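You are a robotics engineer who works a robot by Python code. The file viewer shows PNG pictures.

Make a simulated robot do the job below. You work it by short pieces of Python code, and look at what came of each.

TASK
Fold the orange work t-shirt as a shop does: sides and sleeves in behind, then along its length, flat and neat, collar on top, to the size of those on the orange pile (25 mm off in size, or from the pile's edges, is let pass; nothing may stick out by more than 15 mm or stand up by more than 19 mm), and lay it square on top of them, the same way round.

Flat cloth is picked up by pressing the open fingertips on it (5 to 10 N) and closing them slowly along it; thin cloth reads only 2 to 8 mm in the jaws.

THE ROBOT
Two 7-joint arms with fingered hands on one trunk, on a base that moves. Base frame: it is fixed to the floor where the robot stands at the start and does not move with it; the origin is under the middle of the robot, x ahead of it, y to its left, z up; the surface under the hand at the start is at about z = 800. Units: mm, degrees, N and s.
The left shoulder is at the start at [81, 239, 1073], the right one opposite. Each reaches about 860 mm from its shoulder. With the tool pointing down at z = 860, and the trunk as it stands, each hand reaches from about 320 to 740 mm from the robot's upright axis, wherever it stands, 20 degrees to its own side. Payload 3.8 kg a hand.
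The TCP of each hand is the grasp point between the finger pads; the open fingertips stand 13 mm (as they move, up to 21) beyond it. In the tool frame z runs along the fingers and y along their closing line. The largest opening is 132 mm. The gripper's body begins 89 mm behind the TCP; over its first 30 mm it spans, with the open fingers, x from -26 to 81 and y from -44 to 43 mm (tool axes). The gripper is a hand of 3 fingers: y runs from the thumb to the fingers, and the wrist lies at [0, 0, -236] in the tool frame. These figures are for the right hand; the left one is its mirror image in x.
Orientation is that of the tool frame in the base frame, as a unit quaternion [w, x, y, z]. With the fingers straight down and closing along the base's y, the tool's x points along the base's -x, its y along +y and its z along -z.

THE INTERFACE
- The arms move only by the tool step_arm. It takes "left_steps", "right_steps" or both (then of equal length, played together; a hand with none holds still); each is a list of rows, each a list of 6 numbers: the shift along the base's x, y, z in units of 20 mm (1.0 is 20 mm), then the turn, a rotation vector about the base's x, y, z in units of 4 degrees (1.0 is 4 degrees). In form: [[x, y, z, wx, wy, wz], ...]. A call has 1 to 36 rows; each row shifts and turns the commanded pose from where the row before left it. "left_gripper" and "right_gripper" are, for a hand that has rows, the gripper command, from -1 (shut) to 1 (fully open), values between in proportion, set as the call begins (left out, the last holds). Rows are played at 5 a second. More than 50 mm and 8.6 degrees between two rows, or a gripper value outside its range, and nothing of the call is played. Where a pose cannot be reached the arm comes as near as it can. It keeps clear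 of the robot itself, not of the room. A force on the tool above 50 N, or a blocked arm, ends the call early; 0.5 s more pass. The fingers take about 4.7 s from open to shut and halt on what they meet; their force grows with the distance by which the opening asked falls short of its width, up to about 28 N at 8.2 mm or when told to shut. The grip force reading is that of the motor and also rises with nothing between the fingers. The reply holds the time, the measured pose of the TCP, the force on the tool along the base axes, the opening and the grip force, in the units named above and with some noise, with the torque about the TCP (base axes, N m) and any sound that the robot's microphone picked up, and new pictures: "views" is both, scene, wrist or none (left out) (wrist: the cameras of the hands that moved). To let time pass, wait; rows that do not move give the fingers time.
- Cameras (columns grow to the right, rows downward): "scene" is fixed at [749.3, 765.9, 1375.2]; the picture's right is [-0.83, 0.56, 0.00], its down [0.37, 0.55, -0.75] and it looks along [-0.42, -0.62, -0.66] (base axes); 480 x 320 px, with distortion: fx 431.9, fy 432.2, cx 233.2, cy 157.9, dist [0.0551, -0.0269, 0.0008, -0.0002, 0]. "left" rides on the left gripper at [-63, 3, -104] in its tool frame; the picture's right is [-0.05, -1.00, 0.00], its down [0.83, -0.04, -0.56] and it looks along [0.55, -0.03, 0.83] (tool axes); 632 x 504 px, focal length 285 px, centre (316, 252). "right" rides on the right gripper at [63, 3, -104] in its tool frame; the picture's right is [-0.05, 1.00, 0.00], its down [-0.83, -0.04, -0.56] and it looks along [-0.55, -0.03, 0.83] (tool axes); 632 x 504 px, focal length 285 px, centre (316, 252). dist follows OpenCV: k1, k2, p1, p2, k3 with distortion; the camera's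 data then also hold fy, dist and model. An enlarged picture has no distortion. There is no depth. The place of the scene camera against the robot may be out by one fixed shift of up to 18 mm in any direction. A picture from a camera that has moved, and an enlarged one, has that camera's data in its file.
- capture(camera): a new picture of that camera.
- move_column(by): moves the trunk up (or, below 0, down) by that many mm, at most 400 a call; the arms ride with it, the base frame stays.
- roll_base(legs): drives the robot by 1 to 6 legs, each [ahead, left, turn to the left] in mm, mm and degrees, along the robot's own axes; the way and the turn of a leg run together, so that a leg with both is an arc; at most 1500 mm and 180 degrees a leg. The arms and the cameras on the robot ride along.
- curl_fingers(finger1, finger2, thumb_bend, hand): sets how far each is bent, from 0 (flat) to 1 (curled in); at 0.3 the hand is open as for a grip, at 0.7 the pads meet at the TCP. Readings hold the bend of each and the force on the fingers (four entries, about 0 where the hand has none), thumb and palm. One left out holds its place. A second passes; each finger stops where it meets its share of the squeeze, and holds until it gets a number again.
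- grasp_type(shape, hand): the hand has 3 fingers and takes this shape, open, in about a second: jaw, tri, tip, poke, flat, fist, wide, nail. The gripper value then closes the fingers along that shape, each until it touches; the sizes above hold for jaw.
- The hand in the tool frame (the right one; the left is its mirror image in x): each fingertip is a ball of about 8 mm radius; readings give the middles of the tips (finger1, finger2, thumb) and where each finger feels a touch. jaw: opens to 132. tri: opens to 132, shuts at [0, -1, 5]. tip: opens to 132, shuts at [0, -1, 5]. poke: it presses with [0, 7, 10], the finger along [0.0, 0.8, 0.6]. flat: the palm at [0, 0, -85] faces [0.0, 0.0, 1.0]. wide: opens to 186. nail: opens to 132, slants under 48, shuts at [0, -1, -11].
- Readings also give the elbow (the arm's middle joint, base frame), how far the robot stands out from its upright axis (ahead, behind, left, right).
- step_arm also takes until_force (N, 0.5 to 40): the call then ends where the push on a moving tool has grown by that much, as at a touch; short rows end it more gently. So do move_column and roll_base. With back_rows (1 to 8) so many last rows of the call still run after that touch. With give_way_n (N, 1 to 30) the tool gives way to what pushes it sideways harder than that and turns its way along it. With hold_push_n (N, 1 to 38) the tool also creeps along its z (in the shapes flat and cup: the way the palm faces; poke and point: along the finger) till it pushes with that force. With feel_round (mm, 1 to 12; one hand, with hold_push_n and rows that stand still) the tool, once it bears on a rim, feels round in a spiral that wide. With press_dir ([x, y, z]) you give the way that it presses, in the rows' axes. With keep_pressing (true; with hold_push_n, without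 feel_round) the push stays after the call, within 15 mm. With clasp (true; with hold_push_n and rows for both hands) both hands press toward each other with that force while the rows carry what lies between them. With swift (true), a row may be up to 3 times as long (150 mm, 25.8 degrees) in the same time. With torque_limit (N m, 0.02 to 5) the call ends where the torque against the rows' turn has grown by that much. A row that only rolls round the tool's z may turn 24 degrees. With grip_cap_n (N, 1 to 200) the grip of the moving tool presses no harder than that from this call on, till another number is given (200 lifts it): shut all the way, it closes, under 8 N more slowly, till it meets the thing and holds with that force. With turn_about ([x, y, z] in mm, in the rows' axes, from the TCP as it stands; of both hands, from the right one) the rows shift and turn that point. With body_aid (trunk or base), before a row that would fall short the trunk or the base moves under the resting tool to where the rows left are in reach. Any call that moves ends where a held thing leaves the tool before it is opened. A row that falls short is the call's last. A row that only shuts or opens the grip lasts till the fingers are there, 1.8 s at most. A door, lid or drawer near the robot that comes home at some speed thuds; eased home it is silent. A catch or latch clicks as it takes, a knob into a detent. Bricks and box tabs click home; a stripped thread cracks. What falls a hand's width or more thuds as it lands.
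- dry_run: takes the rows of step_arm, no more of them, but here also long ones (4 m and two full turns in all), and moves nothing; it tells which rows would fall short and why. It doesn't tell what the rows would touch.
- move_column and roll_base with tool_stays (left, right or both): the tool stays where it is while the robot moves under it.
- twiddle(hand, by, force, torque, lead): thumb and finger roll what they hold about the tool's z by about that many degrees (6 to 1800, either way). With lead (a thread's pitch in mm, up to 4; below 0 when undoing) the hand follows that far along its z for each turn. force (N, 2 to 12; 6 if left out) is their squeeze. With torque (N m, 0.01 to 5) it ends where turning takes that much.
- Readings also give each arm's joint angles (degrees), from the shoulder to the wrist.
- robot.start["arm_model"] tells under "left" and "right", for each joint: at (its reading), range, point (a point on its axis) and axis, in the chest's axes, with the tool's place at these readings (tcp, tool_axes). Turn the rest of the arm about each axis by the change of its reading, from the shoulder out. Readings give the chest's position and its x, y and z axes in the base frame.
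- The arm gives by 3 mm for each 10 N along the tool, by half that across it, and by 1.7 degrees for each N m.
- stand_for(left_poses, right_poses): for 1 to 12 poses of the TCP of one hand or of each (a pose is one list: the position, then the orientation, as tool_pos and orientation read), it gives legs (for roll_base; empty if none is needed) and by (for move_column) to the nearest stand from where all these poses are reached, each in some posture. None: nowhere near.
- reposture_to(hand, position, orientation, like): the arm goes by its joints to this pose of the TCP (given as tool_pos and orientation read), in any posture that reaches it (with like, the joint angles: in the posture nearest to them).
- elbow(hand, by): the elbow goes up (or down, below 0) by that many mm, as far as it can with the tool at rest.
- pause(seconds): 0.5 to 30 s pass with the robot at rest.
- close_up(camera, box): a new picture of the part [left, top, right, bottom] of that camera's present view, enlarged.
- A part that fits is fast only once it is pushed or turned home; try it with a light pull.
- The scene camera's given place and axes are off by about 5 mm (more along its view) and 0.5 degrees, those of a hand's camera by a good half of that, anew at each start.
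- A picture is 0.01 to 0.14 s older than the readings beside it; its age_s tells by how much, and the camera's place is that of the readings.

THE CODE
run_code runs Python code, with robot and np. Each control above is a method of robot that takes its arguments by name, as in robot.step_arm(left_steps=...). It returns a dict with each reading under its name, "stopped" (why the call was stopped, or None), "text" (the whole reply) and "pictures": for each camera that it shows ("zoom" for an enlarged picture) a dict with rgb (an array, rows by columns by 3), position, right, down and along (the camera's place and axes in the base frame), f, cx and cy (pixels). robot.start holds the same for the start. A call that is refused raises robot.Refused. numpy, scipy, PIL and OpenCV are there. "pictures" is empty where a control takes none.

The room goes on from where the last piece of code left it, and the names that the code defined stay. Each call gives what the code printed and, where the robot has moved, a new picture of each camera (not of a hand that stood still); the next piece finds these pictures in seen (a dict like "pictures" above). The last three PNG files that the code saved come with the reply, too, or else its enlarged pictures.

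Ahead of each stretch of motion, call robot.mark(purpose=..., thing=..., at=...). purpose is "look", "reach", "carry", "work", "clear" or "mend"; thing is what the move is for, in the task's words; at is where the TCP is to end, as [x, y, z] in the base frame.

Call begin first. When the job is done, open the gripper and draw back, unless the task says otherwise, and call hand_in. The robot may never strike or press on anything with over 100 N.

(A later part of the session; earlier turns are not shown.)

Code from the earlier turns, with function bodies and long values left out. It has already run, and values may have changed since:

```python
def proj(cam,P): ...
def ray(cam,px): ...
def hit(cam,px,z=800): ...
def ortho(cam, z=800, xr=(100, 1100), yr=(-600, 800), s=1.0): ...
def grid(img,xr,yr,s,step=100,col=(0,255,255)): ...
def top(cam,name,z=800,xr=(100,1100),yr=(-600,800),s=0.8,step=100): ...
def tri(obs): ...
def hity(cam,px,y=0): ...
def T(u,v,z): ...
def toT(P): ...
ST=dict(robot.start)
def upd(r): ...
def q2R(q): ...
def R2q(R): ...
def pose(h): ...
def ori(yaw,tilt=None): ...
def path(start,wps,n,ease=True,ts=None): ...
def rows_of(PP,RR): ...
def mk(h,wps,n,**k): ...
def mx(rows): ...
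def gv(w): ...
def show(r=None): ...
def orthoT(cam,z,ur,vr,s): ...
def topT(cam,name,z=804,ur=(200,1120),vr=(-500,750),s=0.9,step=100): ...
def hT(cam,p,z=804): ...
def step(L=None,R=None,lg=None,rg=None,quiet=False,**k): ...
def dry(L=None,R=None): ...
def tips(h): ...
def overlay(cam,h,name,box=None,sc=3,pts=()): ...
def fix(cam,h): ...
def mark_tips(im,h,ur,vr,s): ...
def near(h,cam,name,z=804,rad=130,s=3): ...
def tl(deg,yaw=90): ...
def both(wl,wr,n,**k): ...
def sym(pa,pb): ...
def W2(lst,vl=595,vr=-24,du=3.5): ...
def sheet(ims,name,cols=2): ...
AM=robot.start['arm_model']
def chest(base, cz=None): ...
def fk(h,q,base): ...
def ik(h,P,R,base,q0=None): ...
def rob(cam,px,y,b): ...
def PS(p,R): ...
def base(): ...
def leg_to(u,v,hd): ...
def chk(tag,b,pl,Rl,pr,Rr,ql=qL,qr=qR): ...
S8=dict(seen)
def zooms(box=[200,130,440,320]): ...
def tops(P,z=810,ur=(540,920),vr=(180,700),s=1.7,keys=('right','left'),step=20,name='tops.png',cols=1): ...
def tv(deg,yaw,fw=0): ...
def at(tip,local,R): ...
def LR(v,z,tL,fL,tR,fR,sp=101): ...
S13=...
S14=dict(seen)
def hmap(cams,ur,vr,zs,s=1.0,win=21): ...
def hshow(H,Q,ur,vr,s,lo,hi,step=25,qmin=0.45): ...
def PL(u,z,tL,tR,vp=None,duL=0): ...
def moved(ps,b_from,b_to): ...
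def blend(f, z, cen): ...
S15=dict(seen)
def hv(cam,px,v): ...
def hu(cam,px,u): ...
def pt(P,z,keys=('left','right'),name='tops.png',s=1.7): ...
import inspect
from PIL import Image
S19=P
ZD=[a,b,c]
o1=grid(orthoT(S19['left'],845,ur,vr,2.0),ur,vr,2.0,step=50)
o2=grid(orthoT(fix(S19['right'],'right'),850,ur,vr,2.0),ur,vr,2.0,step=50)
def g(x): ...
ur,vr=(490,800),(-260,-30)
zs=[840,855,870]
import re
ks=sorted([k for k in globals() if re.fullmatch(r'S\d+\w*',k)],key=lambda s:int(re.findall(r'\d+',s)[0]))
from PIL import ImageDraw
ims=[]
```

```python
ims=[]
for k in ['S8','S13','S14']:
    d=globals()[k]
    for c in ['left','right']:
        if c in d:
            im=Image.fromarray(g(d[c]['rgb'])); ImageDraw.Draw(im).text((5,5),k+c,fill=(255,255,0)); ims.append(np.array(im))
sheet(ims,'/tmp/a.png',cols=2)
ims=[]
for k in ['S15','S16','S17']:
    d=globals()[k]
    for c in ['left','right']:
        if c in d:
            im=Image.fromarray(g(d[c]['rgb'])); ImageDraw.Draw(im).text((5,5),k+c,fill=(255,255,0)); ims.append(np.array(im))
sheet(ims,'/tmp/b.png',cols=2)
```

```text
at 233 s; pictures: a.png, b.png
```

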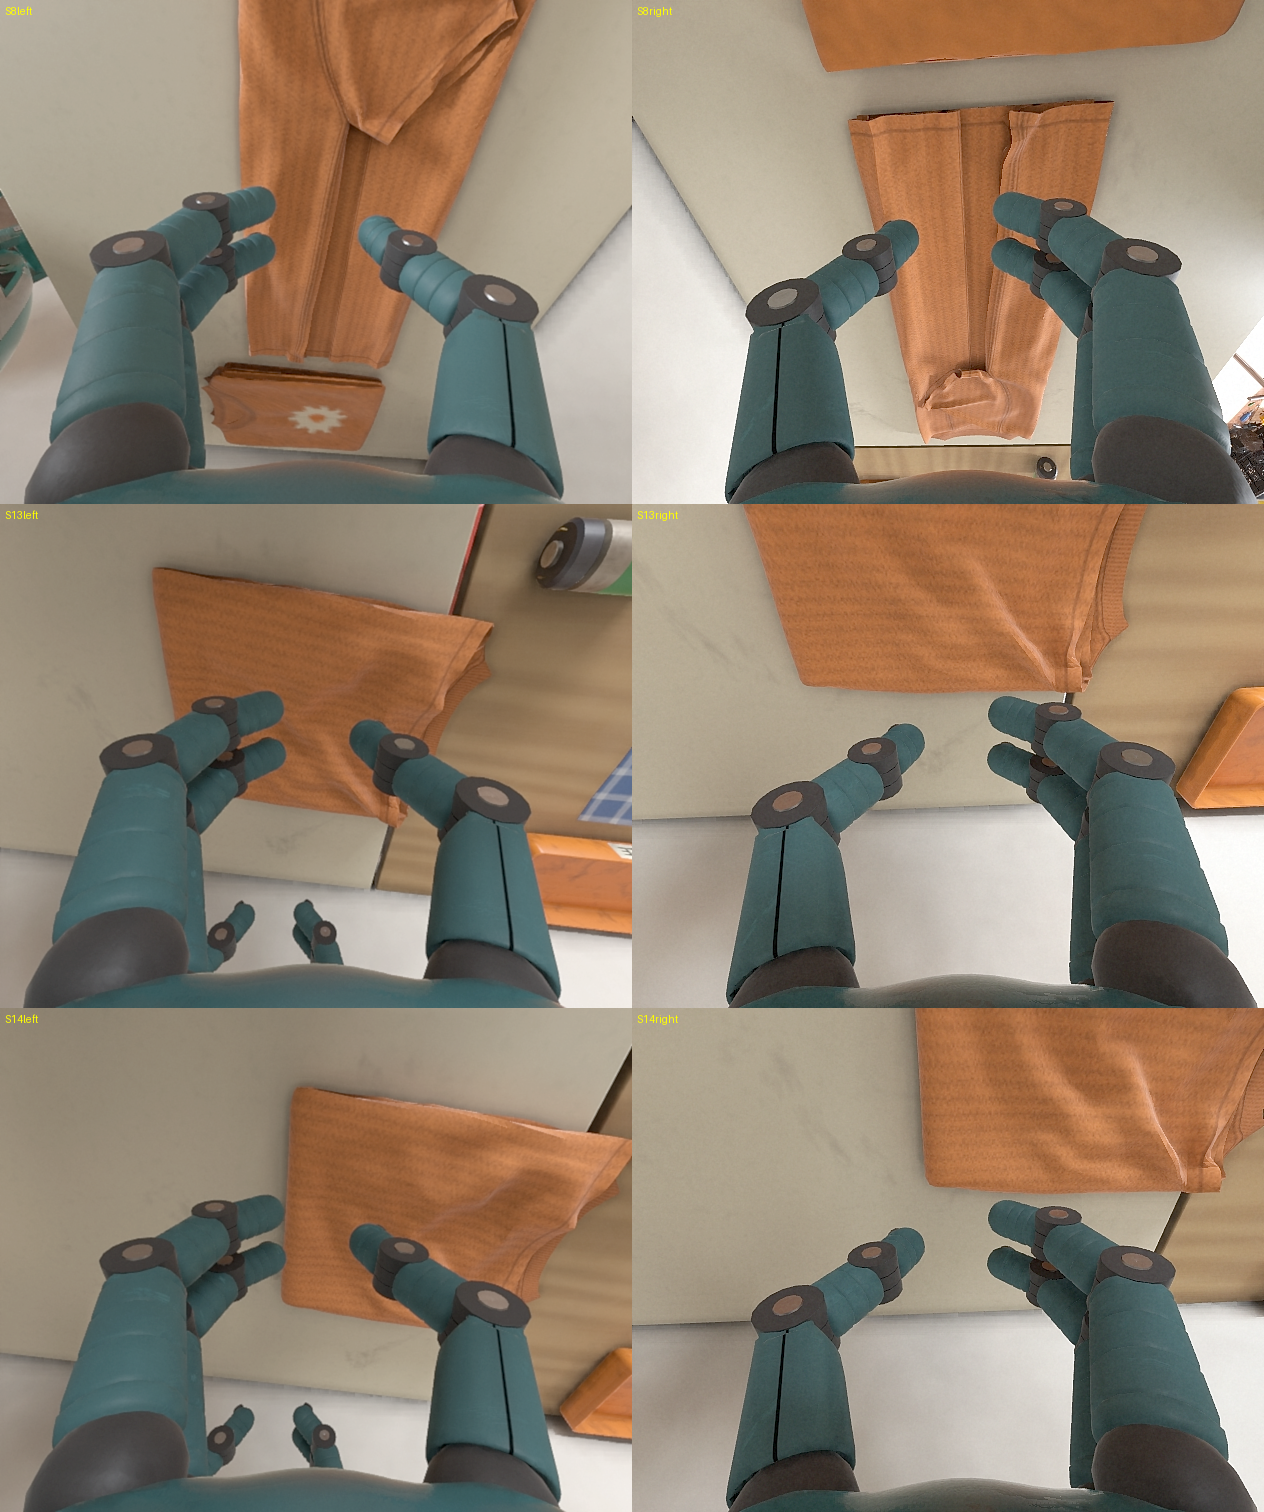

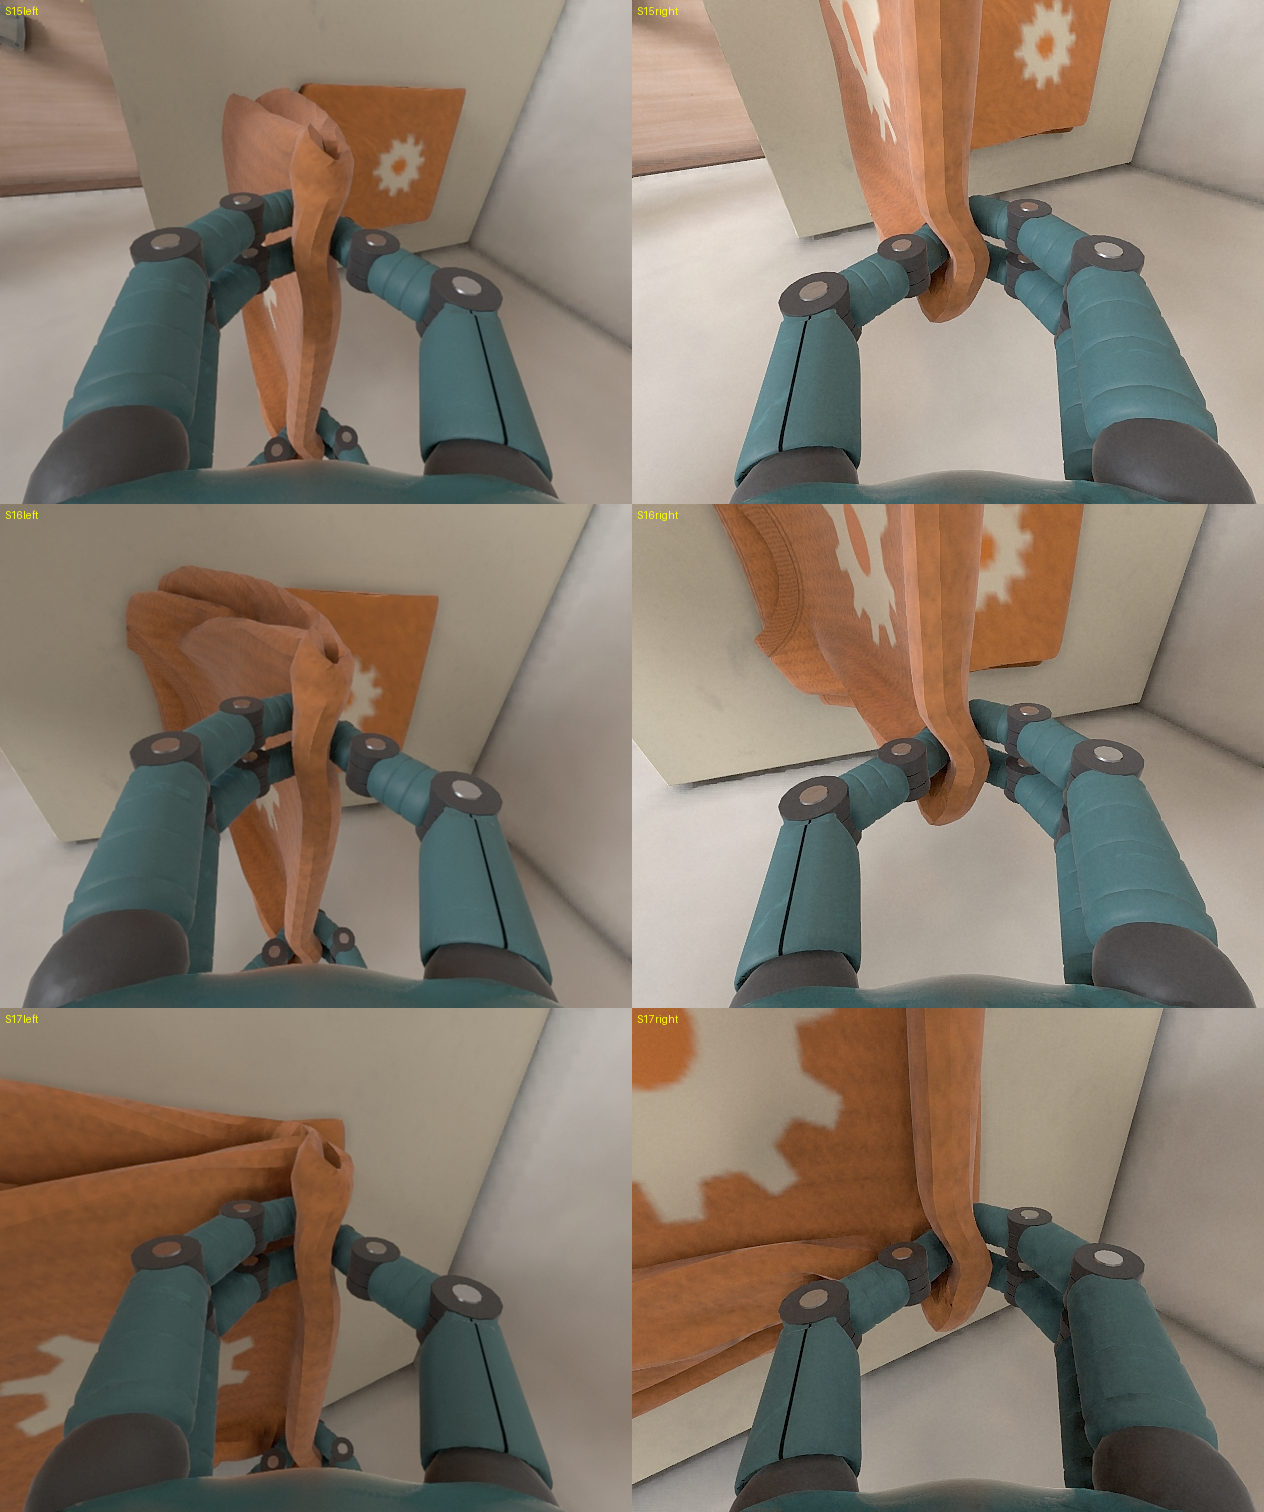

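```python
ur,vr=(400,850),(-100,750)
ims=[g(grid(orthoT(S8['left'],808,ur,vr,1.0),ur,vr,1.0,step=50)),g(grid(orthoT(S8['right'],808,ur,vr,1.0),ur,vr,1.0,step=50)),
g(grid(orthoT(S13['left'],815,ur,vr,1.0),ur,vr,1.0,step=50)),g(grid(orthoT(S14['right'],815,ur,vr,1.0),ur,vr,1.0,step=50))]
sheet(ims,'/tmp/a.png',cols=2)
ur,vr=(470,900),(-400,-30)
ims=[g(grid(orthoT(S15['left'],838,ur,vr,2.0),ur,vr,2.0,step=50)),g(grid(orthoT(fix(S15['right'],'right'),838,ur,vr,2.0),ur,vr,2.0,step=50))]
sheet(ims,'/tmp/b.png',cols=2)
print(toT(fix(S19['right'],'right')['position']))
```

```text
[ 694.24897614 -197.27276293 1160.68679   ]
at 233 s; pictures: a.png, b.png
```

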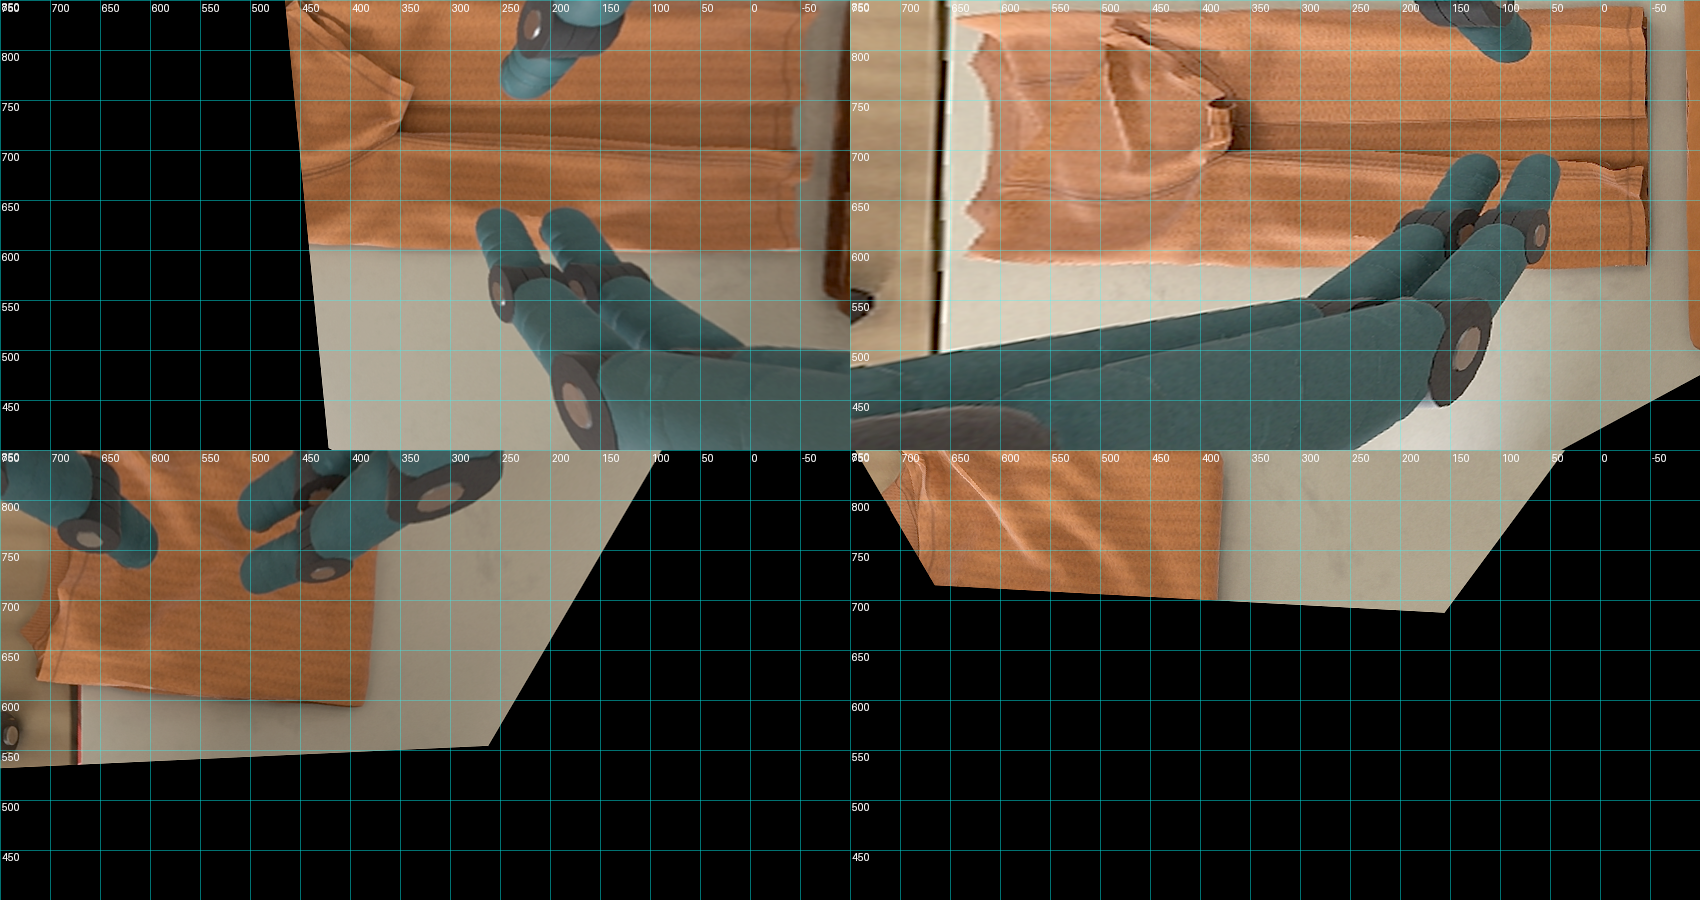

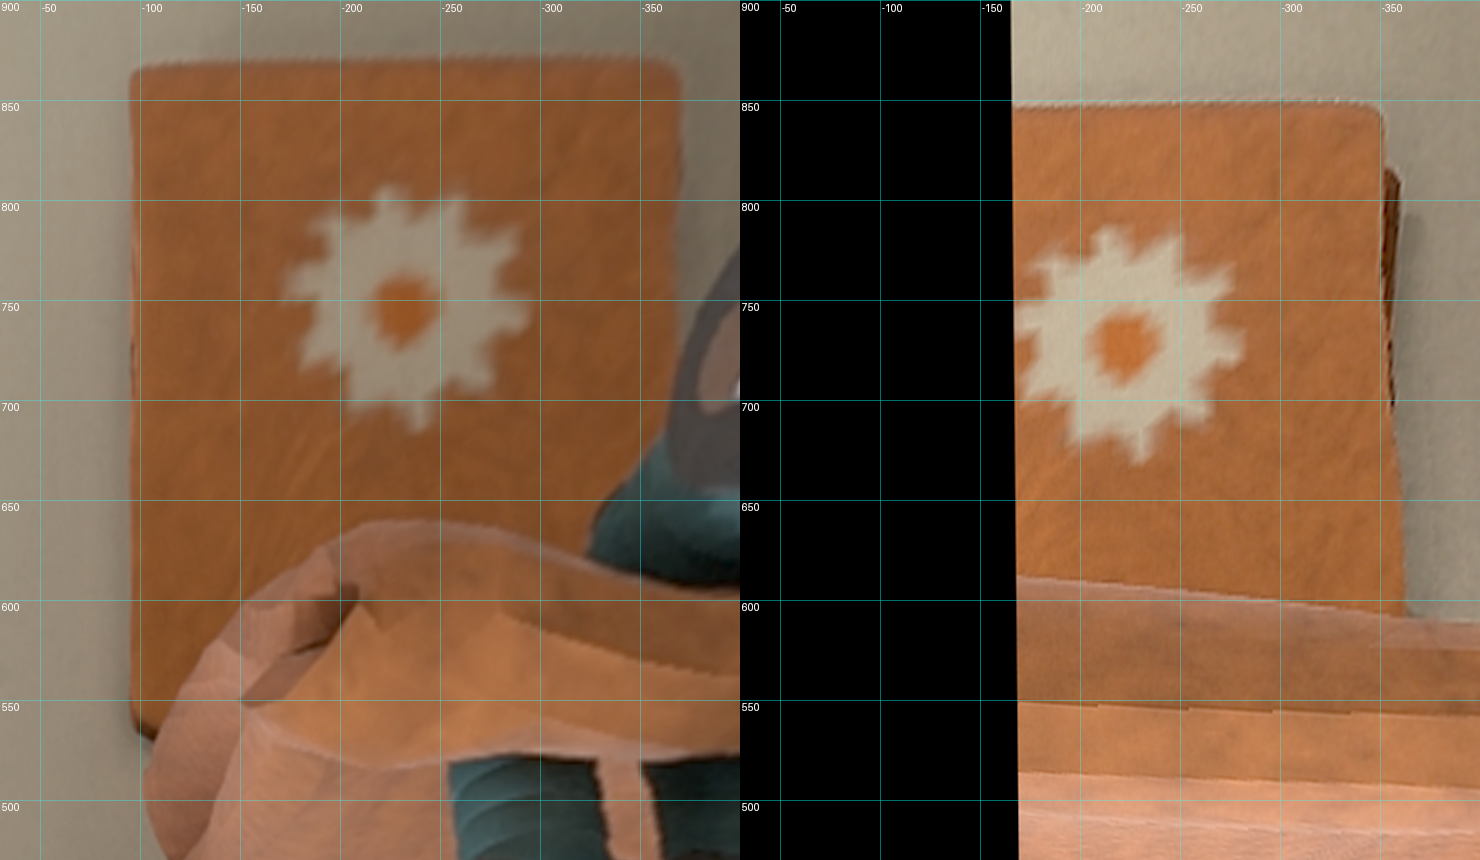

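```python
import dis
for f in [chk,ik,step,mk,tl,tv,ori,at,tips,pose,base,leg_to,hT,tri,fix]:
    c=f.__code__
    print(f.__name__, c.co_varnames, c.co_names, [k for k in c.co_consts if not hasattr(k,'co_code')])
print(base())
print(pose('left'), pose('right'))
print(tips('left'), tips('right'))
print([k for k in ST.keys()])
print(toT(ST['right_elbow']),toT(ST['left_elbow']))
for h in ['left','right']:
    print([ (j['range']) for j in robot.start['arm_model'][h]['joints']] if 'joints' in robot.start['arm_model'][h] else robot.start['arm_model'][h].keys())
```

```text
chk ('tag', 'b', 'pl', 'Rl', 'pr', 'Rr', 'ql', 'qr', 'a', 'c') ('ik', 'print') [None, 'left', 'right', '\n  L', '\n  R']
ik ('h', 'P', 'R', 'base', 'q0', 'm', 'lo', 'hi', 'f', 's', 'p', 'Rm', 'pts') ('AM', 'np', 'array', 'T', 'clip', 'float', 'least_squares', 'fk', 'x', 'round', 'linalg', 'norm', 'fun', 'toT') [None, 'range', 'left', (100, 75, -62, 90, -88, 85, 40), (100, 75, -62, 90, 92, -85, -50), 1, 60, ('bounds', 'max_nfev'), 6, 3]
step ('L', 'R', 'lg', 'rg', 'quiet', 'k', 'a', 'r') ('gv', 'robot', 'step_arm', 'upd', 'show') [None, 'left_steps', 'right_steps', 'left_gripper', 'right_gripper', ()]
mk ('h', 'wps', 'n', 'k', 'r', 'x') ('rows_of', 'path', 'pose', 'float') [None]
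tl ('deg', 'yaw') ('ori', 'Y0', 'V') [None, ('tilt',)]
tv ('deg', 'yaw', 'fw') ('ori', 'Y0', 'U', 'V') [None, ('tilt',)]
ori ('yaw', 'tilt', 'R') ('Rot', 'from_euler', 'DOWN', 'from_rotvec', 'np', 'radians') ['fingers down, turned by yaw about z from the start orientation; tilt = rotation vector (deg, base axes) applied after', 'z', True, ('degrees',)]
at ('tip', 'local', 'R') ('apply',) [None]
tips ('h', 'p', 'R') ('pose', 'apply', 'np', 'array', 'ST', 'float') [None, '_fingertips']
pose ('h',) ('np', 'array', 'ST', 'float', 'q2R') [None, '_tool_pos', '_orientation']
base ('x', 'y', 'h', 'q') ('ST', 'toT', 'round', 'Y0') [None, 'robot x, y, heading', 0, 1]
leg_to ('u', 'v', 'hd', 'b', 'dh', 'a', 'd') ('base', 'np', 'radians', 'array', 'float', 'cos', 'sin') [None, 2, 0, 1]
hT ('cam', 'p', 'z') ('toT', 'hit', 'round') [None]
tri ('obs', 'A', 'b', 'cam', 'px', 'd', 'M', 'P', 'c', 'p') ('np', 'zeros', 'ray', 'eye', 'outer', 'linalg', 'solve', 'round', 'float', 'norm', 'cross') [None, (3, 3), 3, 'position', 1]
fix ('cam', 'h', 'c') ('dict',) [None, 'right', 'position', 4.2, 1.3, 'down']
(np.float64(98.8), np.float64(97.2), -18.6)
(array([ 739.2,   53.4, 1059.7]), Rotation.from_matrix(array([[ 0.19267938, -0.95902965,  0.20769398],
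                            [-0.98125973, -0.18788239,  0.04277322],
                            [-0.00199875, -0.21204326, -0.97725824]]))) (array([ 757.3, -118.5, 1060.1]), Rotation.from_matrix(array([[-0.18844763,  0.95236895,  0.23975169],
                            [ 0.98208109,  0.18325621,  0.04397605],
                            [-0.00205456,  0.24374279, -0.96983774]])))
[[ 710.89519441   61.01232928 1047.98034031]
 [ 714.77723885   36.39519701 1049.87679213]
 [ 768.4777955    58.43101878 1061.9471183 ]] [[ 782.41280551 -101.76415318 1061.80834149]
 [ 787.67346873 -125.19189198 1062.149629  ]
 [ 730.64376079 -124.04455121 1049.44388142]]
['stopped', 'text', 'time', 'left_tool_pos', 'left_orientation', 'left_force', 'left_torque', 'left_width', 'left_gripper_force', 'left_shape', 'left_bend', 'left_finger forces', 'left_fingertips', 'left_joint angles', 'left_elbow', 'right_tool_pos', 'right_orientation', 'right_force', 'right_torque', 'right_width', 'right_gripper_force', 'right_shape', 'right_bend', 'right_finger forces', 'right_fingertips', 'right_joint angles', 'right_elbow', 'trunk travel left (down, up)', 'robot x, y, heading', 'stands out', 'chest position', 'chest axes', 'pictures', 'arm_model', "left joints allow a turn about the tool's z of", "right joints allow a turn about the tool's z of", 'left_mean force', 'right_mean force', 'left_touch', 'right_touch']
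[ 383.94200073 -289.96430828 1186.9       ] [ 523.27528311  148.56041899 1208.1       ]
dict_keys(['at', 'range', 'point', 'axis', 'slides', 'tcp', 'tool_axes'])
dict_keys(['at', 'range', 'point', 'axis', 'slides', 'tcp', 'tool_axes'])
at 233 s; pictures: none, as the robot has not moved
```

```python
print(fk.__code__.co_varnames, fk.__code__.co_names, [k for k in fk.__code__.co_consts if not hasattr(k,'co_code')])
print(AM['right']['range'],AM['left']['range'])
print(ST['chest position'],toT(ST['chest position']),ST['chest axes'],ST['trunk travel left (down, up)'])
b=base()
pl,Rl=pose('left');pr,Rr=pose('right')
try:
    chk('now',b,toT(pl),Rl,toT(pr),Rr,ST['left_joint angles'],ST['right_joint angles'])
except Exception as e: print(e)
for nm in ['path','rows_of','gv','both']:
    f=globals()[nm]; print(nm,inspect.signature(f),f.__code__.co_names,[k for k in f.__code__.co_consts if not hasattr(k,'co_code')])
print(gv(41),gv(0),gv(132))
```

```text
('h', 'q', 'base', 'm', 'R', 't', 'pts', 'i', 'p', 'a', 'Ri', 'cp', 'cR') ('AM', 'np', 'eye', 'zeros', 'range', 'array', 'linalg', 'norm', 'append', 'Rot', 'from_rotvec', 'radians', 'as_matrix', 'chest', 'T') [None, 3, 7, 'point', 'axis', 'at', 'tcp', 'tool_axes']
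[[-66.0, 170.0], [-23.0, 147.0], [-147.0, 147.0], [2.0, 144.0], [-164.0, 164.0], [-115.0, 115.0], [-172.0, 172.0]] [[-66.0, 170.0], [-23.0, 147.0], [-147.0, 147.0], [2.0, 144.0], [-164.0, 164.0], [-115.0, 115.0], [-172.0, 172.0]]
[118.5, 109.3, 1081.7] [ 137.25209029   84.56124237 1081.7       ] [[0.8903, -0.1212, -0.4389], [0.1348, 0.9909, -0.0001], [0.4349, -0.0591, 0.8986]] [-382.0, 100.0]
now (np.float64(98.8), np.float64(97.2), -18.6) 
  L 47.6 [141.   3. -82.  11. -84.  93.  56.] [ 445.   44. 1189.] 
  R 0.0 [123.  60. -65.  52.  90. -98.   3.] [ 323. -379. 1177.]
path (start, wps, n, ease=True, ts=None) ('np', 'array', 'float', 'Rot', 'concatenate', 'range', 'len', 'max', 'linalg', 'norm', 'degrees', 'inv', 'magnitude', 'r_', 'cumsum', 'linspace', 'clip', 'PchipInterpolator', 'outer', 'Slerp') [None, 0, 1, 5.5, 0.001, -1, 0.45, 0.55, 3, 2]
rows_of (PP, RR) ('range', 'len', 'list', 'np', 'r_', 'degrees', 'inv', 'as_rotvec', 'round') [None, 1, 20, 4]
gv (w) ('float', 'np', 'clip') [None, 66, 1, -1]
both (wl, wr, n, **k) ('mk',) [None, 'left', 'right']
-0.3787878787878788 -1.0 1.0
at 233 s; pictures: none, as the robot has not moved
```

```python
from scipy.spatial.transform import Rotation as Rot
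from scipy.optimize import least_squares
def chest2(b=None):
    cp=np.array(ST['chest position'],float); cR=np.array(ST['chest axes'],float).T
    if b is None: return cp,cR
    b0=base(); Rz=Rot.from_euler('z',b[2]-b0[2],degrees=True).as_matrix()
    p0=np.array(T(b0[0],b0[1],0)); p1=np.array(T(b[0],b[1],0))
    return p1+Rz@(cp-p0), Rz@cR
def fk2(h,q,b=None):
    m=AM[h]; R=np.eye(3); t=np.zeros(3); pts=[]
    for i in range(7):
        p=np.array(m['point'][i],float); a=np.array(m['axis'][i],float); a/=np.linalg.norm(a)
        pts.append(R@p+t)
        Ri=Rot.from_rotvec(a*np.radians(q[i]-m['at'][i])).as_matrix()
        t=t+R@(p-Ri@p); R=R@Ri
    cp,cR=chest2(b)
    return cp+cR@(R@np.array(m['tcp'],float)+t), cR@R@np.array(m['tool_axes'],float).T, [cp+cR@x for x in pts]
for h in ['left','right']:
    p,R_,pts=fk2(h,ST[h+'_joint angles']); print(h,p.round(),pose(h)[0],np.degrees((Rot.from_matrix(R_)*pose(h)[1].inv()).magnitude()),[toT(x).round() for x in pts])
def ik2(h,uvz,R,b=None,q0=None,w=0.15):
    rg=np.array(AM[h]['range']); q0=np.array(ST[h+'_joint angles'] if q0 is None else q0,float)
    P=np.array(T(*uvz))
    def f(q):
        p,Rm,_=fk2(h,q,b); return np.r_[p-P,300*(Rot.from_matrix(Rm)*R.inv()).as_rotvec(),w*0.1*(q-q0)]
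    s=least_squares(f,np.clip(q0,rg[:,0]+2,rg[:,1]-2),bounds=(rg[:,0]+1,rg[:,1]-1),max_nfev=80)
    pts=fk2(h,s.x,b)[2]
    return round(float(np.linalg.norm(s.fun[:6])),1), s.x.round(), toT(pts[3]).round(), toT(pts[5]).round()
for b in [None,(40,130,-20),(20,80,-15)]:
    print(b)
    for yaw in [45,0,-45,-90,-135]:
        print(' R yaw',yaw,ik2('right',(540,-115,860),tl(10,yaw),b),ik2('right',(604,-244,1010),tl(10,yaw),b))
    print(' L',ik2('left',(600,-150,860),tv(35,90),b))
    print(' R2',ik2('right',(600,-320,860),tl(10,-90),b),' L2',ik2('left',(540,-340,860),tl(20,0),b))
```

```text
left [ 739.   54. 1060.] [ 739.2   53.4 1059.7] 0.1535926728788947 [array([ 210.,  243., 1073.]), array([ 255.,  290., 1097.]), array([ 339.,  256., 1131.]), array([ 524.,  148., 1209.]), array([ 592.,   83., 1240.]), array([ 685.,  -90., 1291.]), array([ 697.,  -90., 1237.])]
right [ 757. -118. 1060.] [ 757.3 -118.5 1060.1] 0.06385074419214298 [array([  98.,  -86., 1073.]), array([ 106., -151., 1094.]), array([ 185., -200., 1120.]), array([ 383., -289., 1187.]), array([ 477., -300., 1220.]), array([ 663., -261., 1289.]), array([ 676., -261., 1236.])]
None
 R yaw 45 (0.0, array([110.,  53., -76., 112.,  84., -82., -70.]), array([ 344., -371., 1109.]), array([ 499., -115., 1093.])) (0.0, array([ 116.,   61.,  -62.,   87.,   94.,  -98., -100.]), array([ 317., -389., 1155.]), array([ 563., -244., 1243.]))
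 R yaw 0 (0.0, array([109.,  53., -74., 112.,  83., -84., -25.]), array([ 345., -371., 1103.]), array([ 499., -115., 1093.])) (0.0, array([117.,  61., -63.,  87.,  94., -98., -55.]), array([ 316., -389., 1157.]), array([ 563., -244., 1243.]))
 R yaw -45 (0.0, array([108.,  53., -72., 112.,  82., -85.,  20.]), array([ 345., -371., 1095.]), array([ 499., -115., 1093.])) (0.0, array([118.,  61., -64.,  87.,  95., -97., -10.]), array([ 315., -389., 1159.]), array([ 563., -244., 1243.]))
 R yaw -90 (0.0, array([106.,  52., -69., 112.,  81., -87.,  65.]), array([ 345., -371., 1085.]), array([ 499., -115., 1093.])) (0.0, array([118.,  61., -65.,  87.,  95., -96.,  35.]), array([ 314., -389., 1162.]), array([ 563., -244., 1243.]))
 R yaw -135 (0.0, array([103.,  51., -66., 112.,  80., -90., 109.]), array([ 345., -371., 1072.]), array([ 499., -115., 1093.])) (0.0, array([119.,  62., -67.,  87.,  96., -96.,  80.]), array([ 313., -389., 1166.]), array([ 563., -244., 1243.]))
 L (0.0, array([101.,  44., -68.,  95., -97.,  56.,  92.]), array([ 579.,  284., 1049.]), array([ 600.,  -14., 1054.]))
 R2 (0.0, array([102.,  67., -70.,  89.,  88., -80.,  27.]), array([ 279., -426., 1098.]), array([ 559., -320., 1093.]))  L2 (31.3, array([130., -22., -89.,  11., -91.,  79., -11.]), array([ 356.,  -18., 1088.]), array([ 448., -302., 1081.]))
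(40, 130, -20)
 R yaw 45 (0.0, array([110.,  49., -75.,  96.,  85., -82., -83.]), array([ 289., -328., 1102.]), array([ 499., -115., 1093.])) (0.0, array([ 120.,   51.,  -66.,   64.,   91.,  -97., -114.]), array([ 286., -320., 1159.]), array([ 563., -244., 1243.]))
 R yaw 0 (0.0, array([110.,  49., -74.,  96.,  84., -83., -38.]), array([ 289., -328., 1098.]), array([ 499., -115., 1093.])) (0.0, array([120.,  51., -66.,  64.,  91., -97., -69.]), array([ 286., -320., 1159.]), array([ 563., -244., 1243.]))
 R yaw -45 (0.0, array([108.,  49., -72.,  96.,  83., -84.,   7.]), array([ 289., -328., 1092.]), array([ 499., -115., 1093.])) (0.0, array([120.,  51., -66.,  64.,  91., -97., -24.]), array([ 286., -320., 1159.]), array([ 563., -244., 1243.]))
 R yaw -90 (0.0, array([107.,  48., -70.,  96.,  82., -85.,  51.]), array([ 289., -328., 1085.]), array([ 499., -115., 1093.])) (0.0, array([120.,  51., -66.,  64.,  91., -96.,  21.]), array([ 286., -320., 1159.]), array([ 563., -244., 1243.]))
 R yaw -135 (0.0, array([105.,  48., -67.,  96.,  80., -87.,  96.]), array([ 289., -327., 1075.]), array([ 499., -115., 1093.])) (0.0, array([120.,  51., -67.,  64.,  91., -96.,  66.]), array([ 286., -320., 1160.]), array([ 563., -244., 1243.]))
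 L (0.0, array([104.,  39., -69.,  77., -89.,  56.,  78.]), array([ 522.,  274., 1055.]), array([ 600.,  -14., 1054.]))
 R2 (0.0, array([105.,  55., -69.,  65.,  87., -81.,  13.]), array([ 262., -356., 1087.]), array([ 559., -320., 1093.]))  L2 (67.4, array([128., -17., -89.,  11., -92.,  74., -14.]), array([ 321.,   18., 1086.]), array([ 430., -260., 1078.]))
(20, 80, -15)
 R yaw 45 (0.0, array([111.,  48., -76.,  96.,  84., -82., -77.]), array([ 312., -348., 1103.]), array([ 499., -115., 1093.])) (0.0, array([ 120.,   53.,  -66.,   68.,   91.,  -97., -107.]), array([ 298., -355., 1159.]), array([ 563., -244., 1243.]))
 R yaw 0 (0.0, array([110.,  48., -74.,  96.,  83., -83., -32.]), array([ 312., -348., 1099.]), array([ 499., -115., 1093.])) (0.0, array([120.,  53., -66.,  68.,  91., -97., -62.]), array([ 298., -355., 1159.]), array([ 563., -244., 1243.]))
 R yaw -45 (0.0, array([109.,  48., -73.,  96.,  82., -84.,  12.]), array([ 312., -348., 1093.]), array([ 499., -115., 1093.])) (0.0, array([120.,  53., -66.,  68.,  91., -97., -17.]), array([ 298., -355., 1160.]), array([ 563., -244., 1243.]))
 R yaw -90 (0.0, array([107.,  47., -70.,  96.,  81., -86.,  57.]), array([ 312., -348., 1085.]), array([ 499., -115., 1093.])) (0.0, array([120.,  53., -67.,  68.,  91., -97.,  28.]), array([ 298., -355., 1160.]), array([ 563., -244., 1243.]))
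 R yaw -135 (0.0, array([105.,  46., -67.,  96.,  79., -88., 102.]), array([ 312., -348., 1073.]), array([ 499., -115., 1093.])) (0.0, array([120.,  53., -67.,  68.,  91., -97.,  73.]), array([ 298., -355., 1161.]), array([ 563., -244., 1243.]))
 L (0.0, array([104.,  39., -68.,  75., -85.,  58.,  70.]), array([ 487.,  262., 1052.]), array([ 600.,  -14., 1054.]))
 R2 (0.0, array([104.,  58., -69.,  71.,  87., -81.,  21.]), array([ 271., -399., 1090.]), array([ 559., -320., 1093.]))  L2 (52.4, array([128., -18., -89.,  11., -92.,  74., -18.]), array([ 304.,  -10., 1086.]), array([ 432., -280., 1079.]))
at 233 s; pictures: none, as the robot has not moved
```

```python
for b in [(60,110,-30),(70,80,-35),(80,60,-40),(90,40,-45),(70,60,-30),(90,80,-30),(100,60,-38)]:
    print(b)
    print('  R1',ik2('right',(540,-115,860),tl(10,0),b),'\n  R1b',ik2('right',(604,-244,1010),tl(10,0),b))
    print('  L1',ik2('left',(600,-150,860),tv(35,90),b))
    print('  R2',ik2('right',(600,-320,860),tl(10,-90),b),'\n  L2',ik2('left',(540,-340,860),tv(20,0,10),b),'\n  R3',ik2('right',(780,-335,870),tl(25,-90),b))
```

```text
(60, 110, -30)
  R1 (0.0, array([113.,  35., -75.,  90.,  84., -83., -40.]), array([ 283., -322., 1096.]), array([ 499., -115., 1093.])) 
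  R1b (0.0, array([124.,  36., -67.,  56.,  91., -96., -72.]), array([ 282., -309., 1163.]), array([ 563., -244., 1243.]))
  L1 (0.0, array([ 99.,  60., -70.,  99., -94.,  52.,  92.]), array([ 577.,  283., 1070.]), array([ 600.,  -14., 1054.]))
  R2 (0.0, array([109.,  40., -70.,  58.,  86., -82.,  11.]), array([ 261., -349., 1084.]), array([ 559., -320., 1093.])) 
  L2 (0.0, array([120.,  16., -82.,  52., -95.,  66.,   5.]), array([ 480.,   38., 1099.]), array([ 500., -260., 1079.])) 
  R3 (56.5, array([116.,  16., -75.,  11.,  94., -58., -12.]), array([ 328., -228., 1082.]), array([ 614., -314., 1074.]))
(70, 80, -35)
  R1 (0.0, array([116.,  25., -75.,  86.,  83., -83., -39.]), array([ 286., -325., 1096.]), array([ 499., -115., 1093.])) 
  R1b (0.0, array([127.,  27., -67.,  53.,  91., -95., -71.]), array([ 283., -314., 1165.]), array([ 563., -244., 1243.]))
  L1 (0.0, array([ 99.,  74., -74., 111., -94.,  47.,  97.]), array([ 595.,  281., 1097.]), array([ 600.,  -14., 1054.]))
  R2 (0.0, array([112.,  32., -71.,  56.,  85., -82.,  13.]), array([ 263., -359., 1084.]), array([ 559., -320., 1093.])) 
  L2 (0.0, array([118.,  31., -83.,  74., -99.,  67.,  18.]), array([ 540.,   35., 1110.]), array([ 500., -260., 1079.])) 
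  R3 (59.9, array([118.,   9., -73.,  11.,  91., -58.,  -9.]), array([ 320., -241., 1082.]), array([ 610., -315., 1074.]))
(80, 60, -40)
  R1 (0.0, array([118.,  17., -76.,  82.,  84., -83., -40.]), array([ 284., -323., 1097.]), array([ 499., -115., 1093.])) 
  R1b (0.0, array([129.,  19., -67.,  48.,  91., -95., -72.]), array([ 281., -309., 1168.]), array([ 563., -244., 1243.]))
  L1 (0.0, array([101.,  86., -82., 120., -94.,  41., 101.]), array([ 606.,  275., 1129.]), array([ 600.,  -14., 1054.]))
  R2 (0.0, array([114.,  24., -71.,  53.,  85., -82.,  13.]), array([ 262., -358., 1085.]), array([ 559., -320., 1093.])) 
  L2 (0.0, array([ 116.,   42.,  -84.,   88., -102.,   67.,   26.]), array([ 580.,   26., 1118.]), array([ 500., -260., 1079.])) 
  R3 (65.9, array([119.,   3., -74.,  11.,  92., -57.,  -8.]), array([ 311., -248., 1081.]), array([ 602., -315., 1073.]))
(90, 40, -45)
  R1 (0.0, array([120.,  10., -76.,  78.,  84., -82., -41.]), array([ 281., -320., 1098.]), array([ 499., -115., 1093.])) 
  R1b (0.0, array([132.,  11., -66.,  43.,  91., -94., -73.]), array([ 279., -302., 1170.]), array([ 563., -244., 1243.]))
  L1 (0.0, array([106.,  98., -92., 128., -96.,  36., 103.]), array([ 610.,  267., 1155.]), array([ 600.,  -14., 1054.]))
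  R2 (0.0, array([116.,  16., -71.,  49.,  85., -82.,  13.]), array([ 262., -355., 1086.]), array([ 559., -320., 1093.])) 
  L2 (0.0, array([ 115.,   52.,  -85.,  100., -104.,   68.,   33.]), array([ 612.,   14., 1125.]), array([ 500., -260., 1079.])) 
  R3 (72.0, array([121.,  -3., -73.,  11.,  90., -56.,  -7.]), array([ 302., -253., 1081.]), array([ 595., -315., 1072.]))
(70, 60, -30)
  R1 (0.0, array([115.,  30., -76.,  91.,  83., -83., -33.]), array([ 309., -346., 1097.]), array([ 499., -115., 1093.])) 
  R1b (0.0, array([125.,  34., -66.,  63.,  91., -96., -63.]), array([ 296., -353., 1164.]), array([ 563., -244., 1243.]))
  L1 (0.0, array([ 98.,  69., -72., 108., -93.,  49.,  93.]), array([ 581.,  282., 1086.]), array([ 600.,  -14., 1054.]))
  R2 (0.0, array([109.,  40., -71.,  68.,  85., -83.,  21.]), array([ 271., -400., 1084.]), array([ 559., -320., 1093.])) 
  L2 (0.0, array([119.,  27., -83.,  73., -99.,  66.,  15.]), array([ 530.,   36., 1109.]), array([ 500., -260., 1079.])) 
  R3 (38.0, array([117.,  13., -74.,  11.,  92., -60.,  -8.]), array([ 343., -258., 1084.]), array([ 635., -324., 1077.]))
(90, 80, -30)
  R1 (0.0, array([114.,  34., -75.,  97.,  83., -84., -32.]), array([ 314., -350., 1098.]), array([ 499., -115., 1093.])) 
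  R1b (0.0, array([123.,  40., -66.,  70.,  92., -96., -62.]), array([ 299., -358., 1161.]), array([ 563., -244., 1243.]))
  L1 (0.0, array([ 97.,  65., -70., 109., -97.,  52.,  98.]), array([ 604.,  284., 1074.]), array([ 600.,  -14., 1054.]))
  R2 (0.0, array([108.,  45., -70.,  73.,  85., -82.,  21.]), array([ 271., -400., 1084.]), array([ 559., -320., 1093.])) 
  L2 (0.0, array([120.,  22., -83.,  69., -99.,  67.,  16.]), array([ 535.,   36., 1108.]), array([ 500., -260., 1079.])) 
  R3 (25.9, array([117.,  15., -75.,  11.,  94., -62., -10.]), array([ 361., -249., 1085.]), array([ 650., -326., 1080.]))
(100, 60, -38)
  R1 (0.0, array([117.,  23., -76.,  90.,  83., -83., -35.]), array([ 303., -341., 1098.]), array([ 499., -115., 1093.])) 
  R1b (0.0, array([127.,  27., -66.,  62.,  91., -95., -65.]), array([ 292., -344., 1165.]), array([ 563., -244., 1243.]))
  L1 (0.0, array([ 99.,  82., -78., 122., -99.,  44., 105.]), array([ 625.,  277., 1116.]), array([ 600.,  -14., 1054.]))
  R2 (0.0, array([112.,  32., -71.,  65.,  85., -83.,  19.]), array([ 268., -390., 1083.]), array([ 559., -320., 1093.])) 
  L2 (0.0, array([ 117.,   38.,  -84.,   88., -102.,   68.,   28.]), array([ 589.,   23., 1118.]), array([ 500., -260., 1079.])) 
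  R3 (42.6, array([119.,   5., -73.,  11.,  91., -60.,  -8.]), array([ 339., -253., 1084.]), array([ 630., -322., 1077.]))
at 233 s; pictures: none, as the robot has not moved
```

```python
RS=tv(5,15,0); RLs=tv(30,90,0)
wl=[(T(680,0,1030),tv(15,90,6)),(T(630,60,940),RLs)]
wr=[(T(600,-150,1020),tl(6,-25)),(T(533,-100,915),RS)]
L,R=both(wl,wr,20)
print(mx(L),mx(R)); d=dry(L,R); print(d)
print(ik2('right',(533,-100,915),RS), ik2('left',(630,60,940),RLs))
```

```text
(np.float64(13.7), np.float64(2.1)) (np.float64(19.3), np.float64(6.8))
every row is in reach
(0.0, array([115.,  46., -70., 102.,  94., -99., -42.]), array([ 374., -331., 1124.]), array([ 533.,  -79., 1150.])) (0.0, array([110.,  81., -74., 113., -71.,  59.,  73.]), array([ 527.,  459., 1149.]), array([ 630.,  178., 1145.]))
at 233 s; pictures: scene
```

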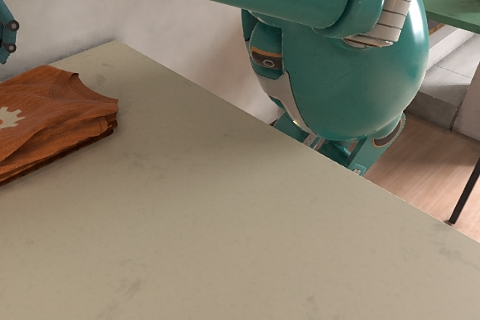

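```python
robot.mark(purpose='mend',thing='left shoulder of the orange t-shirt',at=[float(x) for x in T(533,-100,915)])
r=step(L,R,lg=70,rg=38)
print(toT(ST['right_elbow']))
r=robot.roll_base(legs=[leg_to(70,95,-32)],tool_stays='both'); upd(r); show(r); print(r['stopped'],base(),toT(ST['right_elbow']))
```

```text
t 237.6 stopped None
left uvz [629.8  59.3 939.9] F [ 0.3 -0.5  1.1] w 69.3 gf 0.0 ff [0.0, 0.0, 0.0, 0.0, 0.0, 0.0] J [103.6, 79.7, -66.0, 112.4, -73.7, 62.9, 75.0]
right uvz [ 532.1 -100.4  915. ] F [ 0.2 -0.1  0. ] w 37.8 gf 0.1 ff [0.1, 0.1, 0.0, 0.1, 0.0, 0.1] J [114.9, 45.3, -69.6, 101.9, 94.0, -99.3, -41.8]
[ 373.5173762  -330.82378947 1123.        ]
t 240.2 stopped None
left uvz [630.8  59.7 939.8] F [ 0.1 -0.5  0.8] w 69.3 gf 0.1 ff [0.0, 0.0, 0.0, 0.1, 0.0, 0.1] J [94.1, 102.1, -63.3, 117.2, -66.1, 57.8, 68.1]
right uvz [ 533.4 -100.4  914.9] F [ 0.2  0.1 -0.3] w 37.8 gf 0.1 ff [0.0, 0.0, 0.0, 0.0, 0.0, 0.0] J [121.3, 23.3, -71.8, 77.1, 91.3, -98.5, -57.0]
None (np.float64(72.3), np.float64(90.8), -32.2) [ 314.06136702 -280.4950405  1125.        ]
at 240 s; pictures: scene, right, left
```

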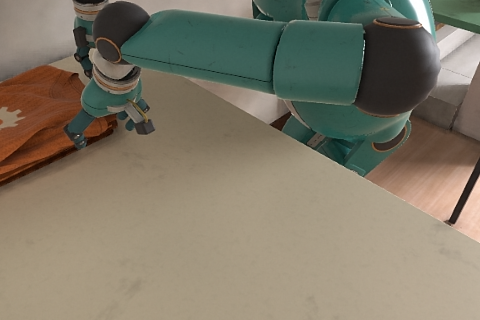

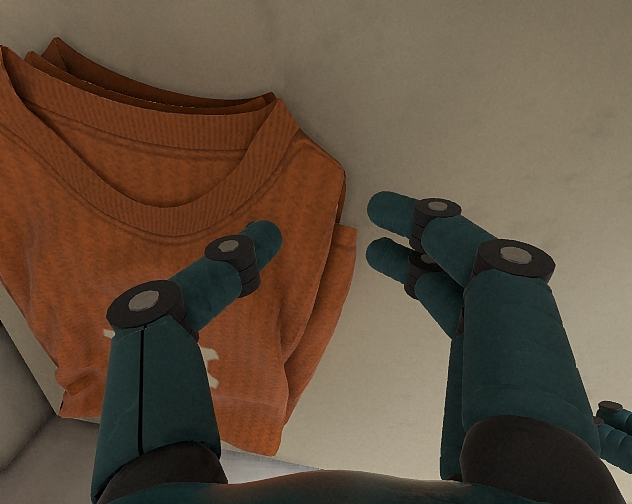

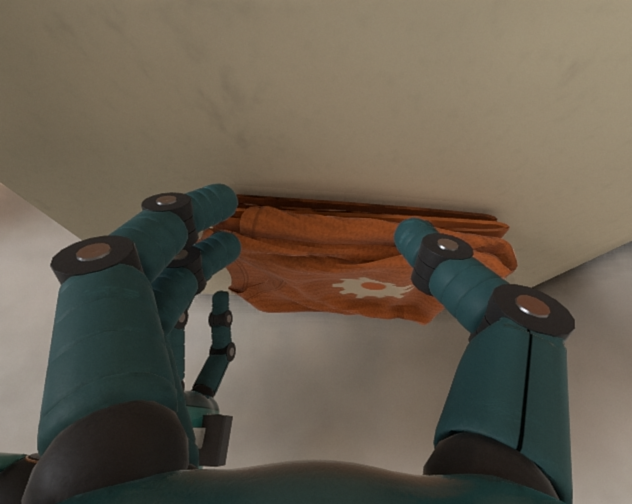

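```python
S20=dict(seen)
a=robot.close_up(camera='right',box=[200,70,420,290])['pictures']['zoom']
b=robot.close_up(camera='left',box=[190,150,530,350])['pictures']['zoom']
ZE=[a,b]
Image.fromarray(g(np.rot90(b['rgb'],2))).resize((1264,1008),Image.LANCZOS).save('/tmp/zl.png')
ur,vr=(480,660),(-220,-40)
o=[g(grid(orthoT(fix(a,'right'),z,ur,vr,4),ur,vr,4,step=20)) for z in (838,850)]
sheet(o,'/tmp/o.png')
```

```text
at 240 s; pictures: zl.png, o.png
```

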